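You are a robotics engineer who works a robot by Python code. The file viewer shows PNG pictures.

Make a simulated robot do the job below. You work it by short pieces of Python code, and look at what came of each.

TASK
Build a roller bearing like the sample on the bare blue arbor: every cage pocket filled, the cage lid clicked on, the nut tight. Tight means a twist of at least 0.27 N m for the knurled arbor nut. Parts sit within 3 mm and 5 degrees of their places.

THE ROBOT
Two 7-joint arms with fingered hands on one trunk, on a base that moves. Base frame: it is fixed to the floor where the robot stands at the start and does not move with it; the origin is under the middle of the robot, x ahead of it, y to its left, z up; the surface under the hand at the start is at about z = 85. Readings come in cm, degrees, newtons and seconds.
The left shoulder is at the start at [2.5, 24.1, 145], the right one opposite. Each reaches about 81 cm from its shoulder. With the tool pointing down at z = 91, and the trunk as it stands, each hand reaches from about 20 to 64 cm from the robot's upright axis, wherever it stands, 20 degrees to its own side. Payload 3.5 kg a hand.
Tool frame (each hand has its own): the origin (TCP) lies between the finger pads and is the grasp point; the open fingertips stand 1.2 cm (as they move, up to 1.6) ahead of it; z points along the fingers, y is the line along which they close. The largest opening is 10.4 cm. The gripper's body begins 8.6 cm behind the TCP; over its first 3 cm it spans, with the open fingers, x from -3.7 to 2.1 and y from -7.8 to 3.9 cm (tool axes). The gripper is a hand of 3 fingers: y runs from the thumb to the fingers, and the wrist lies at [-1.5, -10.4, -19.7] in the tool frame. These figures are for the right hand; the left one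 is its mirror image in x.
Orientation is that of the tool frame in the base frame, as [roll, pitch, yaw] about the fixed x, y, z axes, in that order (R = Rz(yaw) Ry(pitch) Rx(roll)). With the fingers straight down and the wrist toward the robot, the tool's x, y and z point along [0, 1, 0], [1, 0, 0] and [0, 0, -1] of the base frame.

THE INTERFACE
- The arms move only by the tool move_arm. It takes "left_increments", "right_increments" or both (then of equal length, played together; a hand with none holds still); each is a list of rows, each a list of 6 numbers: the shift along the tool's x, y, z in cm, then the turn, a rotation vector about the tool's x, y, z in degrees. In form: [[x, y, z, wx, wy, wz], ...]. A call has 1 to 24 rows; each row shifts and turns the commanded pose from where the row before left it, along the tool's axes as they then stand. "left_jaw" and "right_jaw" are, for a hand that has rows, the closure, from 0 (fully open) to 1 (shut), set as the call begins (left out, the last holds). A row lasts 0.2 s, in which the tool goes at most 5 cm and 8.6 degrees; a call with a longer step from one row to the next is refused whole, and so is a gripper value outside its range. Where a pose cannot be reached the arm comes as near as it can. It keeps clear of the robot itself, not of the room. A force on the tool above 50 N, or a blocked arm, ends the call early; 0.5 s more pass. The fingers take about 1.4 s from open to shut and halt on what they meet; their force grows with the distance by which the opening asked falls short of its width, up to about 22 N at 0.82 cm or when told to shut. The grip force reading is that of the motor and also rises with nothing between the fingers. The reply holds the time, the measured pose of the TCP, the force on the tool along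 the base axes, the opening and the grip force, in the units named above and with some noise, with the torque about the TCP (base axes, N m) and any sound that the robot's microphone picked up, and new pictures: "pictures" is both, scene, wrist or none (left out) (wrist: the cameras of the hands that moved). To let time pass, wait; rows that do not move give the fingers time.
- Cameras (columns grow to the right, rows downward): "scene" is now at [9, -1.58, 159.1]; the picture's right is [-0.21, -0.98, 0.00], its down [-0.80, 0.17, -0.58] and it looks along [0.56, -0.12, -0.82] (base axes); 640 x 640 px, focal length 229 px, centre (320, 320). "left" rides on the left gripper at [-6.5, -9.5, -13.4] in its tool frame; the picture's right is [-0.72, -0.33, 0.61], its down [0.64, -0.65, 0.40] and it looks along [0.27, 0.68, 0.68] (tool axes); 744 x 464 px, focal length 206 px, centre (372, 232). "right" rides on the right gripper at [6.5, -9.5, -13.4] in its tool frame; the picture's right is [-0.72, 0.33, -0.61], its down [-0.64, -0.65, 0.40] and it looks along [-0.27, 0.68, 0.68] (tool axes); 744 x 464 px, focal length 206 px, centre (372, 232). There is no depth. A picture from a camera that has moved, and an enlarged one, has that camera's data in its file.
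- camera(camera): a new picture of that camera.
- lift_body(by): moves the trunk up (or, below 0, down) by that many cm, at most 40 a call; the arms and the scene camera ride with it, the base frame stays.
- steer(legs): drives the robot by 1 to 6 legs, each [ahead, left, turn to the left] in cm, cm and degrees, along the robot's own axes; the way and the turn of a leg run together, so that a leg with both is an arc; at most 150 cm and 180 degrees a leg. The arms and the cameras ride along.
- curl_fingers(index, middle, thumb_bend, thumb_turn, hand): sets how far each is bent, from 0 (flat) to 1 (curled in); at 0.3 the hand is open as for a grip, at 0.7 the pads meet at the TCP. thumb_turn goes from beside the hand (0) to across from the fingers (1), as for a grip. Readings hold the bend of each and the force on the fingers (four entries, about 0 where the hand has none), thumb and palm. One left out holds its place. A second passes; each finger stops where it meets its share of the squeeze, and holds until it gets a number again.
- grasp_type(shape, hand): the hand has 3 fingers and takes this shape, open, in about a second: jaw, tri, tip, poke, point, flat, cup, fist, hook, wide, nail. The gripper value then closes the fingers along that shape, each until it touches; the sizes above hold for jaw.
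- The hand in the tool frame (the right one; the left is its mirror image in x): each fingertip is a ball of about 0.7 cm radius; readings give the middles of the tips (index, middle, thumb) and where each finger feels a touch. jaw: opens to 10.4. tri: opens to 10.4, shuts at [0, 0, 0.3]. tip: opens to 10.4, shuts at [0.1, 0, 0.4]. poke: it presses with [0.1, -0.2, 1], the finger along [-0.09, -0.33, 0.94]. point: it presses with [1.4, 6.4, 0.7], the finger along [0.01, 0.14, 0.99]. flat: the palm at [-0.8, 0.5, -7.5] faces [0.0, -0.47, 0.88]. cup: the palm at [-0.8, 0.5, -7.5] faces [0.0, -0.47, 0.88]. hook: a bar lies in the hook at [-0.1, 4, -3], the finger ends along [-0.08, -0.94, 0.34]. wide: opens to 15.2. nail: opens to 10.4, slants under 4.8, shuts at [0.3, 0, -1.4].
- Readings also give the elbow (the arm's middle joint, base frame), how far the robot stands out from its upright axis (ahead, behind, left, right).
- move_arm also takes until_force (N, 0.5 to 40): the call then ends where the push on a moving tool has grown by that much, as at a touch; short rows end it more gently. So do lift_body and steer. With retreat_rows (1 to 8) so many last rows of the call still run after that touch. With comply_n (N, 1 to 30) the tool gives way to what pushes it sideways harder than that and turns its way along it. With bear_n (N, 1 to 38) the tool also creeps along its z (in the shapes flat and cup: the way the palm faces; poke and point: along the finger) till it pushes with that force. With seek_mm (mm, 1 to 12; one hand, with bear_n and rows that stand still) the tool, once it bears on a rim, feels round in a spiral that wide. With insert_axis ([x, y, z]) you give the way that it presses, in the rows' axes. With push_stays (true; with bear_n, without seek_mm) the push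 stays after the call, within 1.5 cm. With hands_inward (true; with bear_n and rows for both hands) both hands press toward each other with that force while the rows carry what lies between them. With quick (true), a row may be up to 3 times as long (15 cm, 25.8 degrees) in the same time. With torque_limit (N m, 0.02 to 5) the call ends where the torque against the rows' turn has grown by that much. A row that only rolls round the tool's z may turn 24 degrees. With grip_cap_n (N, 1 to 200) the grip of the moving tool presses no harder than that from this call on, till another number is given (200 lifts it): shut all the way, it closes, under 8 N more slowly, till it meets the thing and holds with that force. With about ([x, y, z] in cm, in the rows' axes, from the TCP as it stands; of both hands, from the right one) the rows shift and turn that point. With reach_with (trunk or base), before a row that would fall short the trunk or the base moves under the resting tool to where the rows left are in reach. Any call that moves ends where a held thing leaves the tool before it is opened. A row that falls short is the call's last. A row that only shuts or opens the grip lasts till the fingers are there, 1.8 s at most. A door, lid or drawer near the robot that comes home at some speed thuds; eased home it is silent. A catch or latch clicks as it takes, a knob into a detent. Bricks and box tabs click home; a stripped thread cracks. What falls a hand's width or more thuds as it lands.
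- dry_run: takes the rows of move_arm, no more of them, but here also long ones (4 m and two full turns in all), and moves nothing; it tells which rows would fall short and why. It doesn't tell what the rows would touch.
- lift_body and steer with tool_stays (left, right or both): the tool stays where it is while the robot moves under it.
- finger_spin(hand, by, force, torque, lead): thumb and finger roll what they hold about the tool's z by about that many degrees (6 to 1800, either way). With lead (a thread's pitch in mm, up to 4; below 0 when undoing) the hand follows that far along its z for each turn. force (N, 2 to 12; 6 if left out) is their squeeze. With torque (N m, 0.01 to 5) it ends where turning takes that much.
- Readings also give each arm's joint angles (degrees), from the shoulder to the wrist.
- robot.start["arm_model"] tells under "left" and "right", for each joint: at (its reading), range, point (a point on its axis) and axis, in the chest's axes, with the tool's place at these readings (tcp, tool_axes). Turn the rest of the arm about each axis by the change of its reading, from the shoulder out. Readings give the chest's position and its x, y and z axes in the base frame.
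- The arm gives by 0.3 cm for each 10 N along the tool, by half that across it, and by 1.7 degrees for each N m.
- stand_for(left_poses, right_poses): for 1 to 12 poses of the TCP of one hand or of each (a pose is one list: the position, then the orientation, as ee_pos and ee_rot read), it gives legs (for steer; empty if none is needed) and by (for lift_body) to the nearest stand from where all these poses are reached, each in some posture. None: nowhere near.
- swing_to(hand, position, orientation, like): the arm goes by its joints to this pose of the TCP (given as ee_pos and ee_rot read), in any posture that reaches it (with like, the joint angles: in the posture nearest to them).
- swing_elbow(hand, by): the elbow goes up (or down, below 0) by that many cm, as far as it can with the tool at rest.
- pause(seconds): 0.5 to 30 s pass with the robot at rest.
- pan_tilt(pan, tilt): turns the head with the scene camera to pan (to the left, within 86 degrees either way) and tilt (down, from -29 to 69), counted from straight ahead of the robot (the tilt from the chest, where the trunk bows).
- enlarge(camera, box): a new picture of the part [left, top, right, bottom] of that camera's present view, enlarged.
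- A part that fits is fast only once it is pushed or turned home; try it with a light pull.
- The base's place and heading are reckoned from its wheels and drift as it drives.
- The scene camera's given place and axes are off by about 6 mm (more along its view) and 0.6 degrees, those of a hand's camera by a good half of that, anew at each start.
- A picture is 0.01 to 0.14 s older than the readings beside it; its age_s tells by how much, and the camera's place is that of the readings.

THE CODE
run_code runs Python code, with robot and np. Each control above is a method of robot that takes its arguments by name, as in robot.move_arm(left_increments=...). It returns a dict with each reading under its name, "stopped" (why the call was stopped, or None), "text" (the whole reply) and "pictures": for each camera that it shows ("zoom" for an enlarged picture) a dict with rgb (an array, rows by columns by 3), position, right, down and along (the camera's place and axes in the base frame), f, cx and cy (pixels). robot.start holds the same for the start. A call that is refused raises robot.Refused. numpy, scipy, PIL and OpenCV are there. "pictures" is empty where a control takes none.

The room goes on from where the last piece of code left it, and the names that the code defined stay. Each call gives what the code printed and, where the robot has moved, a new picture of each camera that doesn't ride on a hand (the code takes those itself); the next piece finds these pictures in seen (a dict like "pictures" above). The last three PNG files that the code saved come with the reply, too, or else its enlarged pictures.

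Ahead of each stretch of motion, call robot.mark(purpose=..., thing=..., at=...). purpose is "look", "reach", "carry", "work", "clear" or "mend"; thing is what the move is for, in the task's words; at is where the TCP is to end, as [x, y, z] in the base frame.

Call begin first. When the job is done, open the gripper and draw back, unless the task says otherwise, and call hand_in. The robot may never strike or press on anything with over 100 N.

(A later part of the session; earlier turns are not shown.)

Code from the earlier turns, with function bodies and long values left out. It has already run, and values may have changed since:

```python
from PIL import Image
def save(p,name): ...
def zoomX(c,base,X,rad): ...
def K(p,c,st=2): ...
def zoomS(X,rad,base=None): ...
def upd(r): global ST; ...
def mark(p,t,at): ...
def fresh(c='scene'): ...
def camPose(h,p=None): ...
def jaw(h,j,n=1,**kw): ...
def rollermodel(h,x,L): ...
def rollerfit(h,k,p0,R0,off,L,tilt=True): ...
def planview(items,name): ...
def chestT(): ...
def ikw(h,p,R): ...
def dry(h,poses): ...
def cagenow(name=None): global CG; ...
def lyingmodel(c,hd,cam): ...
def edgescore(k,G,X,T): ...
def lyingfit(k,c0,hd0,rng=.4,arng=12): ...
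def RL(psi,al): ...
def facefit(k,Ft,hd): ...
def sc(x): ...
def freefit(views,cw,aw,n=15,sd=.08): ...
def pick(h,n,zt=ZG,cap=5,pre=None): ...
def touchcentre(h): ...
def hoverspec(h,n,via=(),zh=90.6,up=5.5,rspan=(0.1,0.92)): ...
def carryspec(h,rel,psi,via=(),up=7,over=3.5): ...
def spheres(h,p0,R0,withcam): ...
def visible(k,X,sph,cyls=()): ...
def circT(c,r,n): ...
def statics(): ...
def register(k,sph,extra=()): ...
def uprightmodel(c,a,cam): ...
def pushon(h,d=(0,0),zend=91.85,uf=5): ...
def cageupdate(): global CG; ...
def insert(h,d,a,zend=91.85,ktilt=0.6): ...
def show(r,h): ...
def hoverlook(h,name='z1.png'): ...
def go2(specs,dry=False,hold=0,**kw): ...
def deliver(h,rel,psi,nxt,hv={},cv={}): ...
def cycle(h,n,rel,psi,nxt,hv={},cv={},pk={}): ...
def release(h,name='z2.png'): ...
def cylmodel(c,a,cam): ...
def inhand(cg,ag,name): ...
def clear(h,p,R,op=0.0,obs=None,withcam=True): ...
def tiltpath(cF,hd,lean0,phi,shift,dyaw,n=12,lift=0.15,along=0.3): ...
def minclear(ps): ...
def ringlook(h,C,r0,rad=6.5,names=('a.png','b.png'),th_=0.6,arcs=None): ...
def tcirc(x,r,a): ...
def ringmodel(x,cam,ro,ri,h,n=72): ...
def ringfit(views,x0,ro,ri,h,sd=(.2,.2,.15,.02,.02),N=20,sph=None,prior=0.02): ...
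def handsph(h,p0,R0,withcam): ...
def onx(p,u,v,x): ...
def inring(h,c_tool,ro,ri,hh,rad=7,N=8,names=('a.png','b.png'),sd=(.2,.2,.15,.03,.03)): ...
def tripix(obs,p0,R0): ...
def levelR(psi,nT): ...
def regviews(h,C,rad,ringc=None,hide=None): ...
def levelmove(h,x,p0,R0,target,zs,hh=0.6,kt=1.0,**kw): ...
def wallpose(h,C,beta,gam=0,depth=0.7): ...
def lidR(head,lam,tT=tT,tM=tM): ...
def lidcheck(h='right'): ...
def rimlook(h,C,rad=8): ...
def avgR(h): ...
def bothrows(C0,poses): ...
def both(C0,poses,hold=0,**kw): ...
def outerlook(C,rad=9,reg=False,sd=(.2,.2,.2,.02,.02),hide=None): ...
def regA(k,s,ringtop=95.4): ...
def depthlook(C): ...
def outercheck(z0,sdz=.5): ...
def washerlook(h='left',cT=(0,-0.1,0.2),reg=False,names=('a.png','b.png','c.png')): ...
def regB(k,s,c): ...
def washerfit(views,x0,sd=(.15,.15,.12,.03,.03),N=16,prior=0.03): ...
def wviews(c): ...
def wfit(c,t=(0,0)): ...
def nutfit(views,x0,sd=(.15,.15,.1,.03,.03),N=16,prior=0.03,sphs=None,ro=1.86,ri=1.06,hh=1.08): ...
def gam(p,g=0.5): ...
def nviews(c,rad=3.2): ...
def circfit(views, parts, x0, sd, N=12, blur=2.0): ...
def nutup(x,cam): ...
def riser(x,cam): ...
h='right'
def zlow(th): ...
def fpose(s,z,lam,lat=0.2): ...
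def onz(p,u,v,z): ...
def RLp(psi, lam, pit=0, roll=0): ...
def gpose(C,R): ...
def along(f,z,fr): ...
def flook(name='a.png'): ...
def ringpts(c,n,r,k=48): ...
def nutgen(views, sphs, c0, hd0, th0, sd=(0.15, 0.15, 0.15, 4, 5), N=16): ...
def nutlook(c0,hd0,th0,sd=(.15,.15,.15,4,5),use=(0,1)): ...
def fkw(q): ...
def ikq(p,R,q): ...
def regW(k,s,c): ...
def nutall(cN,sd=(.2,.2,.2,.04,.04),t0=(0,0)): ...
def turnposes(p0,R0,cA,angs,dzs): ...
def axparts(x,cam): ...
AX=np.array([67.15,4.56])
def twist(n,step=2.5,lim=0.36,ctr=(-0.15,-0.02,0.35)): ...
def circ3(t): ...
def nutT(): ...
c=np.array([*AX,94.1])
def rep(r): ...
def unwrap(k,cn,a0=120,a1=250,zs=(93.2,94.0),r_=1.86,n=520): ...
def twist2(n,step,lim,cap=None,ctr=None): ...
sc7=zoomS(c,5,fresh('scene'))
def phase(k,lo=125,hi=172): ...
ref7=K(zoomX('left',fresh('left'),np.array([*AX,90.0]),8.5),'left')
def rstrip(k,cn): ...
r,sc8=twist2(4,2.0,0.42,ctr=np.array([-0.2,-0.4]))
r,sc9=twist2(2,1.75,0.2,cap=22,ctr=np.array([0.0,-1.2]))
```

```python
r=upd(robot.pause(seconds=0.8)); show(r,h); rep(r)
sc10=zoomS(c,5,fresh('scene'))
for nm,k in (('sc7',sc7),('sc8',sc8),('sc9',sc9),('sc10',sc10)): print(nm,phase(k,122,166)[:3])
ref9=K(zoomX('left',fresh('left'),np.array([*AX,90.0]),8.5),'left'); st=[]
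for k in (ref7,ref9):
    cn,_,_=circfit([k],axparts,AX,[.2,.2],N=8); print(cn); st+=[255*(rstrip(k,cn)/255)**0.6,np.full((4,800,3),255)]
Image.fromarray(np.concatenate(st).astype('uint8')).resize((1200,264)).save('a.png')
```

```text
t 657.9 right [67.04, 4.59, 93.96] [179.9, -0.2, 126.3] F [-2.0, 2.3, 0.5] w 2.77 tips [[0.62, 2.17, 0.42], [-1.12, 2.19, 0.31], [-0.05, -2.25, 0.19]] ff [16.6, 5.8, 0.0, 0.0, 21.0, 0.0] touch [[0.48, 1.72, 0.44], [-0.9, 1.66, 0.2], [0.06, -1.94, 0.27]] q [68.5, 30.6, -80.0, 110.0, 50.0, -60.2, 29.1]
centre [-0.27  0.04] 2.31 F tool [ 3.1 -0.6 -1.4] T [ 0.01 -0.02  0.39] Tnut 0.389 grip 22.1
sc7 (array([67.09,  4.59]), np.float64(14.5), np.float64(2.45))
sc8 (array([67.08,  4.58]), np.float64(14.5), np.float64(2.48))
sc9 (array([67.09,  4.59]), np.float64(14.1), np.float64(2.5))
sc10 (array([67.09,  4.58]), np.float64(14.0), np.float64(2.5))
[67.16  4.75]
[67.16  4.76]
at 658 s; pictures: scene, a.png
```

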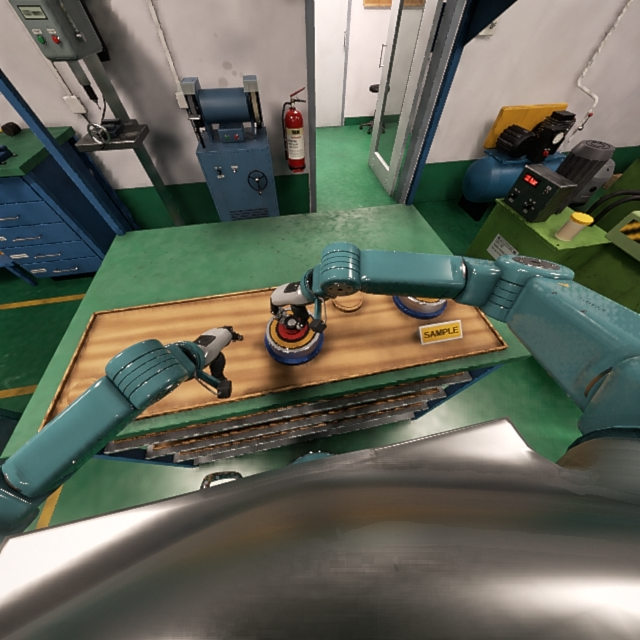

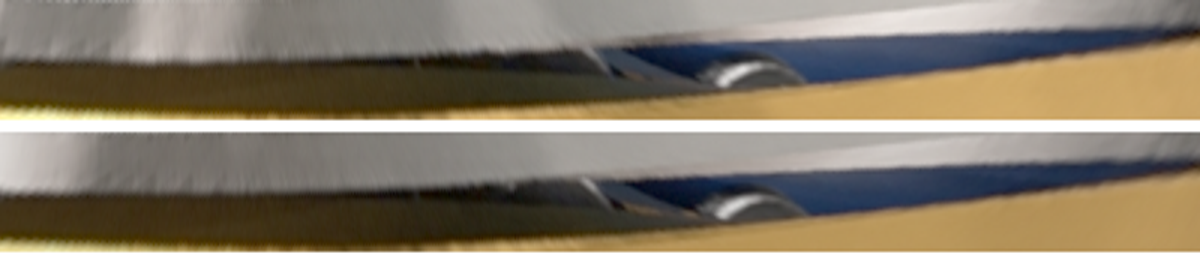

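```python
mark('clear','knurled arbor nut',[64,-10,104])
r=jaw(h,0.2,n=2)
p0,_=camPose('right'); pl,_=camPose('left')
spec={'right':dict(pts=[[p0[0],p0[1],99.5],[66,-2,103],[63.5,-11,104]],yaw=30,jaw=0.0),'left':dict(pts=[[64.5,22,96],[61,28,101]],yaw=-35,jaw=0.0)}
go2(spec,dry=True)
r=go2(spec)
s=fresh('scene')
kA=zoomS([*AX,90.5],9.5,s); save(kA,'a.png')
save(zoomS([63.2,-34.8,90.5],9.5,s),'b.png')
save(K(zoomX('left',fresh('left'),np.array([*AX,90.5]),9),'left'),'c.png')
```

```text
t 659.7 right [67.26, 4.51, 93.92] [179.9, -0.2, 125.6] F [-0.1, 0.5, -0.9] w 8.44 tips [[0.56, 4.82, 0.43], [-1.13, 4.94, 0.44], [-0.03, -5.01, 0.32]] ff [0.0, 0.1, 0.0, 0.1, 0.1, 0.0] touch None q [68.3, 30.6, -80.0, 110.0, 49.5, -60.6, 29.8]
9 left hand would fall short: row 5, 6, 7, 8, 9 (row 5: joint 4 at its end (1 is at the shoulder); short by 1.8 cm and 1.0 degrees; the last pose is in reach with the trunk moved by 10.0 cm; with reach_with the robot looks for a place from which the rows are in reach)
left fingertips at the last pose, as now bent (base frame): [[66.0, 23.5, 101.0], [66.8, 25.1, 100.6], [57.0, 30.6, 100.7]]
right fingertips at the last pose, as now bent (base frame): [[67.5, -8.0, 103.7], [68.4, -9.4, 103.7], [59.3, -13.5, 103.8]]
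t 661.2 right [65.87, -2.2, 102.39] [179.6, -0.1, 122.8] F [-0.6, -0.1, 0.8] w 9.66 tips [[0.65, 5.66, 0.36], [-1.1, 5.8, 0.36], [0.03, -6.0, 0.05]] ff [0.1, 0.1, 0.0, 0.1, 0.1, 0.1] touch None q [76.4, 42.8, -73.1, 119.0, 63.2, -66.0, 27.2]
   > left hand out of reach, approached as far as the arm can: row 5 (row 5: joint 4 at its end (1 is at the shoulder); short by 1.9 cm and 1.0 degrees)
   cam-pose [ 65.9   -1.94 102.35] err [ 2.4   9.06 -1.65] rot err [ 0.23 -0.26  2.73]
t 661.2 left [63.86, 23.07, 95.79] [-179.9, 0.2, 57.5] F [-0.1, 0.3, 0.0] w 10.24 tips [[-0.62, 5.8, 0.34], [1.05, 5.97, 0.43], [-0.02, -6.0, 0.18]] ff [0.0, 0.0, 0.1, 0.0, 0.0, 0.0] touch None q [27.1, 42.9, -40.6, 143.7, 26.1, -93.4, 45.1]
   > left hand out of reach, approached as far as the arm can: row 5 (row 5: joint 4 at its end (1 is at the shoulder); short by 1.9 cm and 1.0 degrees)
   cam-pose [63.81 23.1  95.78] err [ 2.81 -4.9  -5.22] rot err [-0.01  0.15  2.68]
at 662 s; pictures: scene, a.png, b.png, c.png
```

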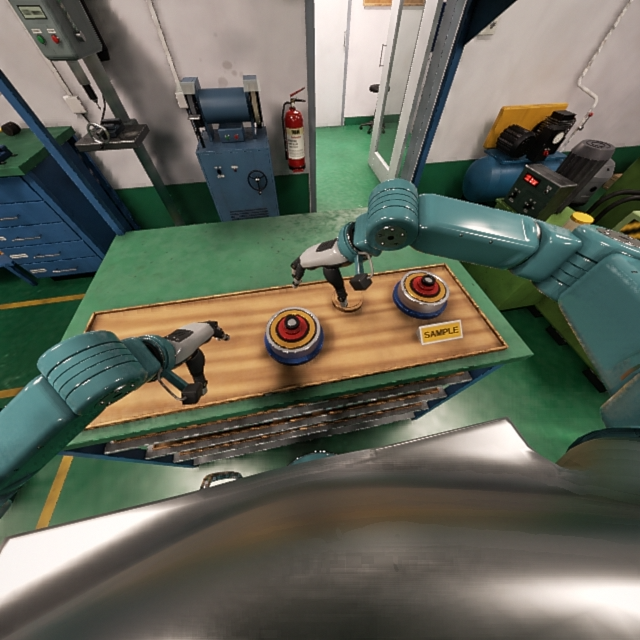

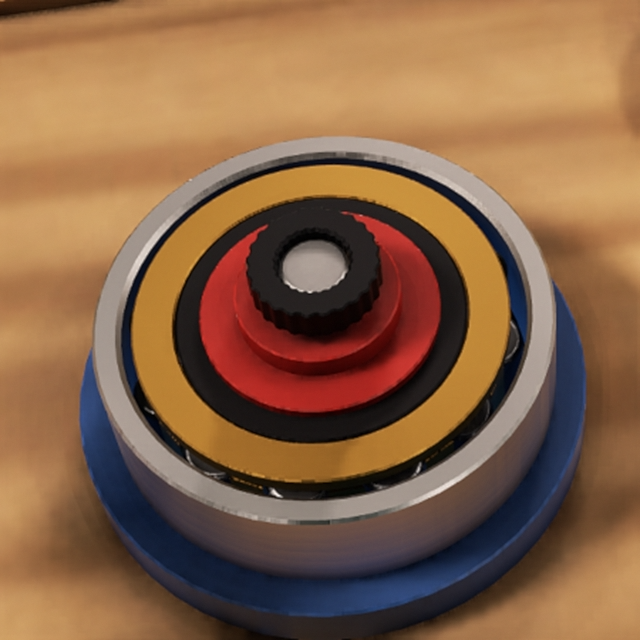

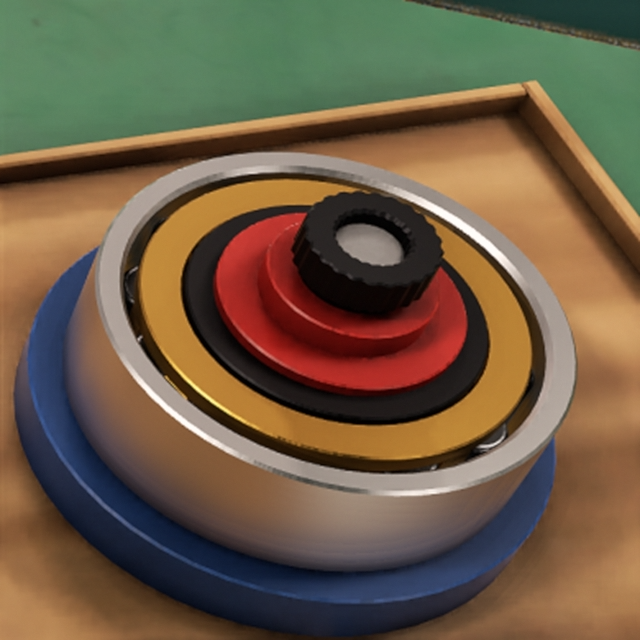

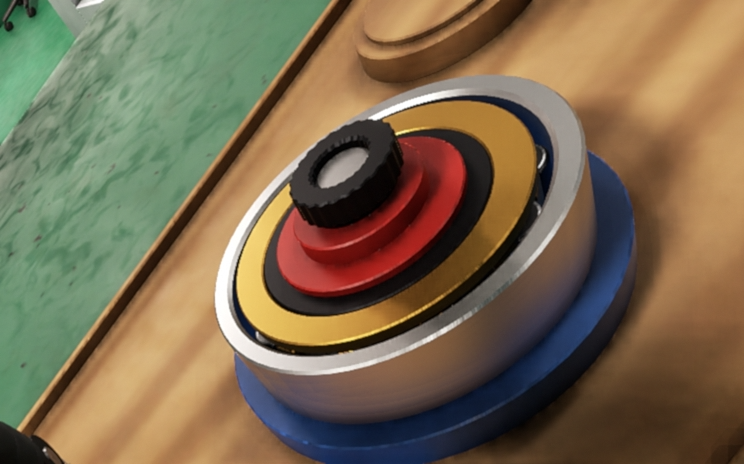

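```python
s=fresh('scene')
def parts2(x,cam):
    out=[]
    for r_,z_ in ((6.68,91.14),(5.5,91.27),(4.28,91.29),(3.48,91.70),(1.08,94.1)):
        out.append(circT([x[0],x[1],z_],r_,int(14*r_)+20)[:2])
    return np.concatenate([o[0] for o in out]),np.concatenate([o[1] for o in out])
ims=[]
for nm,c0_ in (('mine',AX),('sample',np.array([63.2,-34.8]))):
    k=zoomS([*c0_,91.5],7.5,s); cn,sc_,im=circfit([k],parts2,c0_,[.2,.2],N=8); ims.append(im[0])
    out={}
    for pn,r_,z_,half in (('outer',6.68,91.14,None),('lid',5.5,91.27,None),('black',4.28,91.29,None),('flange',3.48,91.70,None),('nuthole',1.08,94.1,None)):
        f=lambda x,cam: circT([x[0],x[1],z_],r_,80)[:2]
        x,_,_=circfit([gam(k,.7)],f,cn,[.06,.06],N=5,blur=1.3); out[pn]=(x-cn).round(2)
    print(nm,cn,out); save(gam(k,0.5),'a.png' if nm=='mine' else 'b.png')
save(fresh('right'),'c.png')
```

```text
mine [67.12  4.64] {'outer': array([ 0.03, -0.09]), 'lid': array([ 0.01, -0.  ]), 'black': array([-0.01,  0.01]), 'flange': array([-0.03,  0.02]), 'nuthole': array([0.  , 0.01])}
sample [ 63.13 -34.71] {'outer': array([ 0.01, -0.03]), 'lid': array([-0.09,  0.16]), 'black': array([-0.01, -0.02]), 'flange': array([-0.01,  0.  ]), 'nuthole': array([0.06, 0.  ])}
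at 668 s; pictures: a.png, b.png, c.png
```

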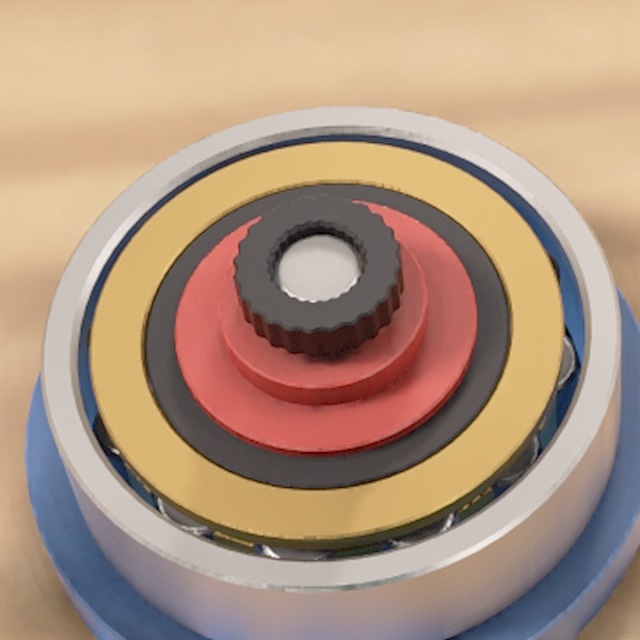

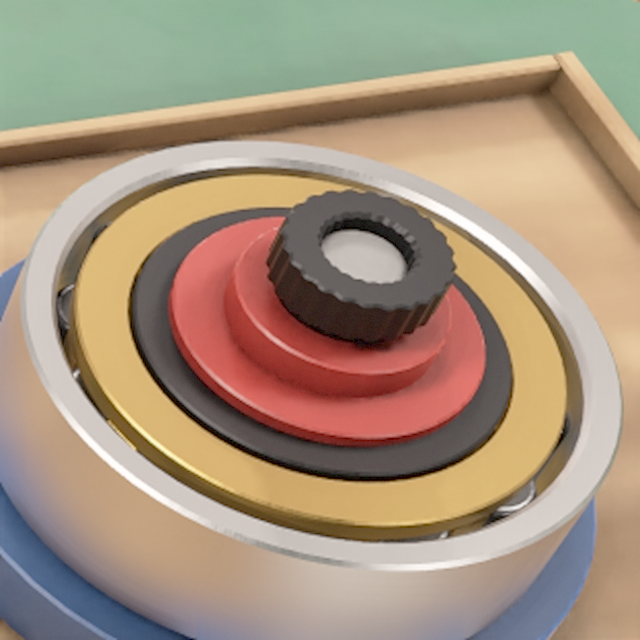

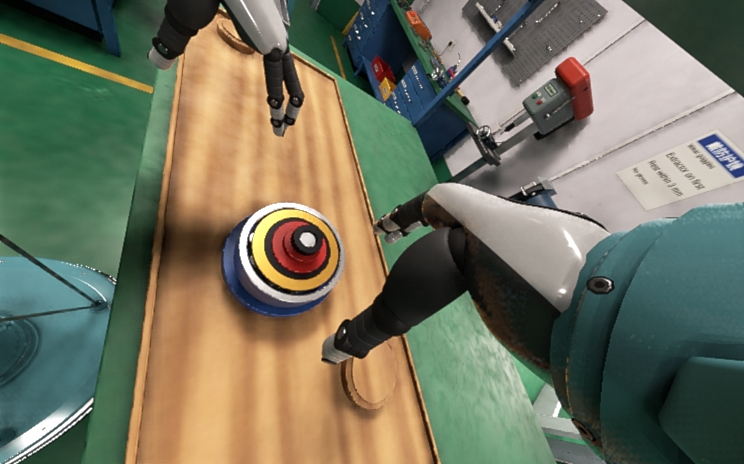

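Request:
hand_in()

```text
Handed in.
```

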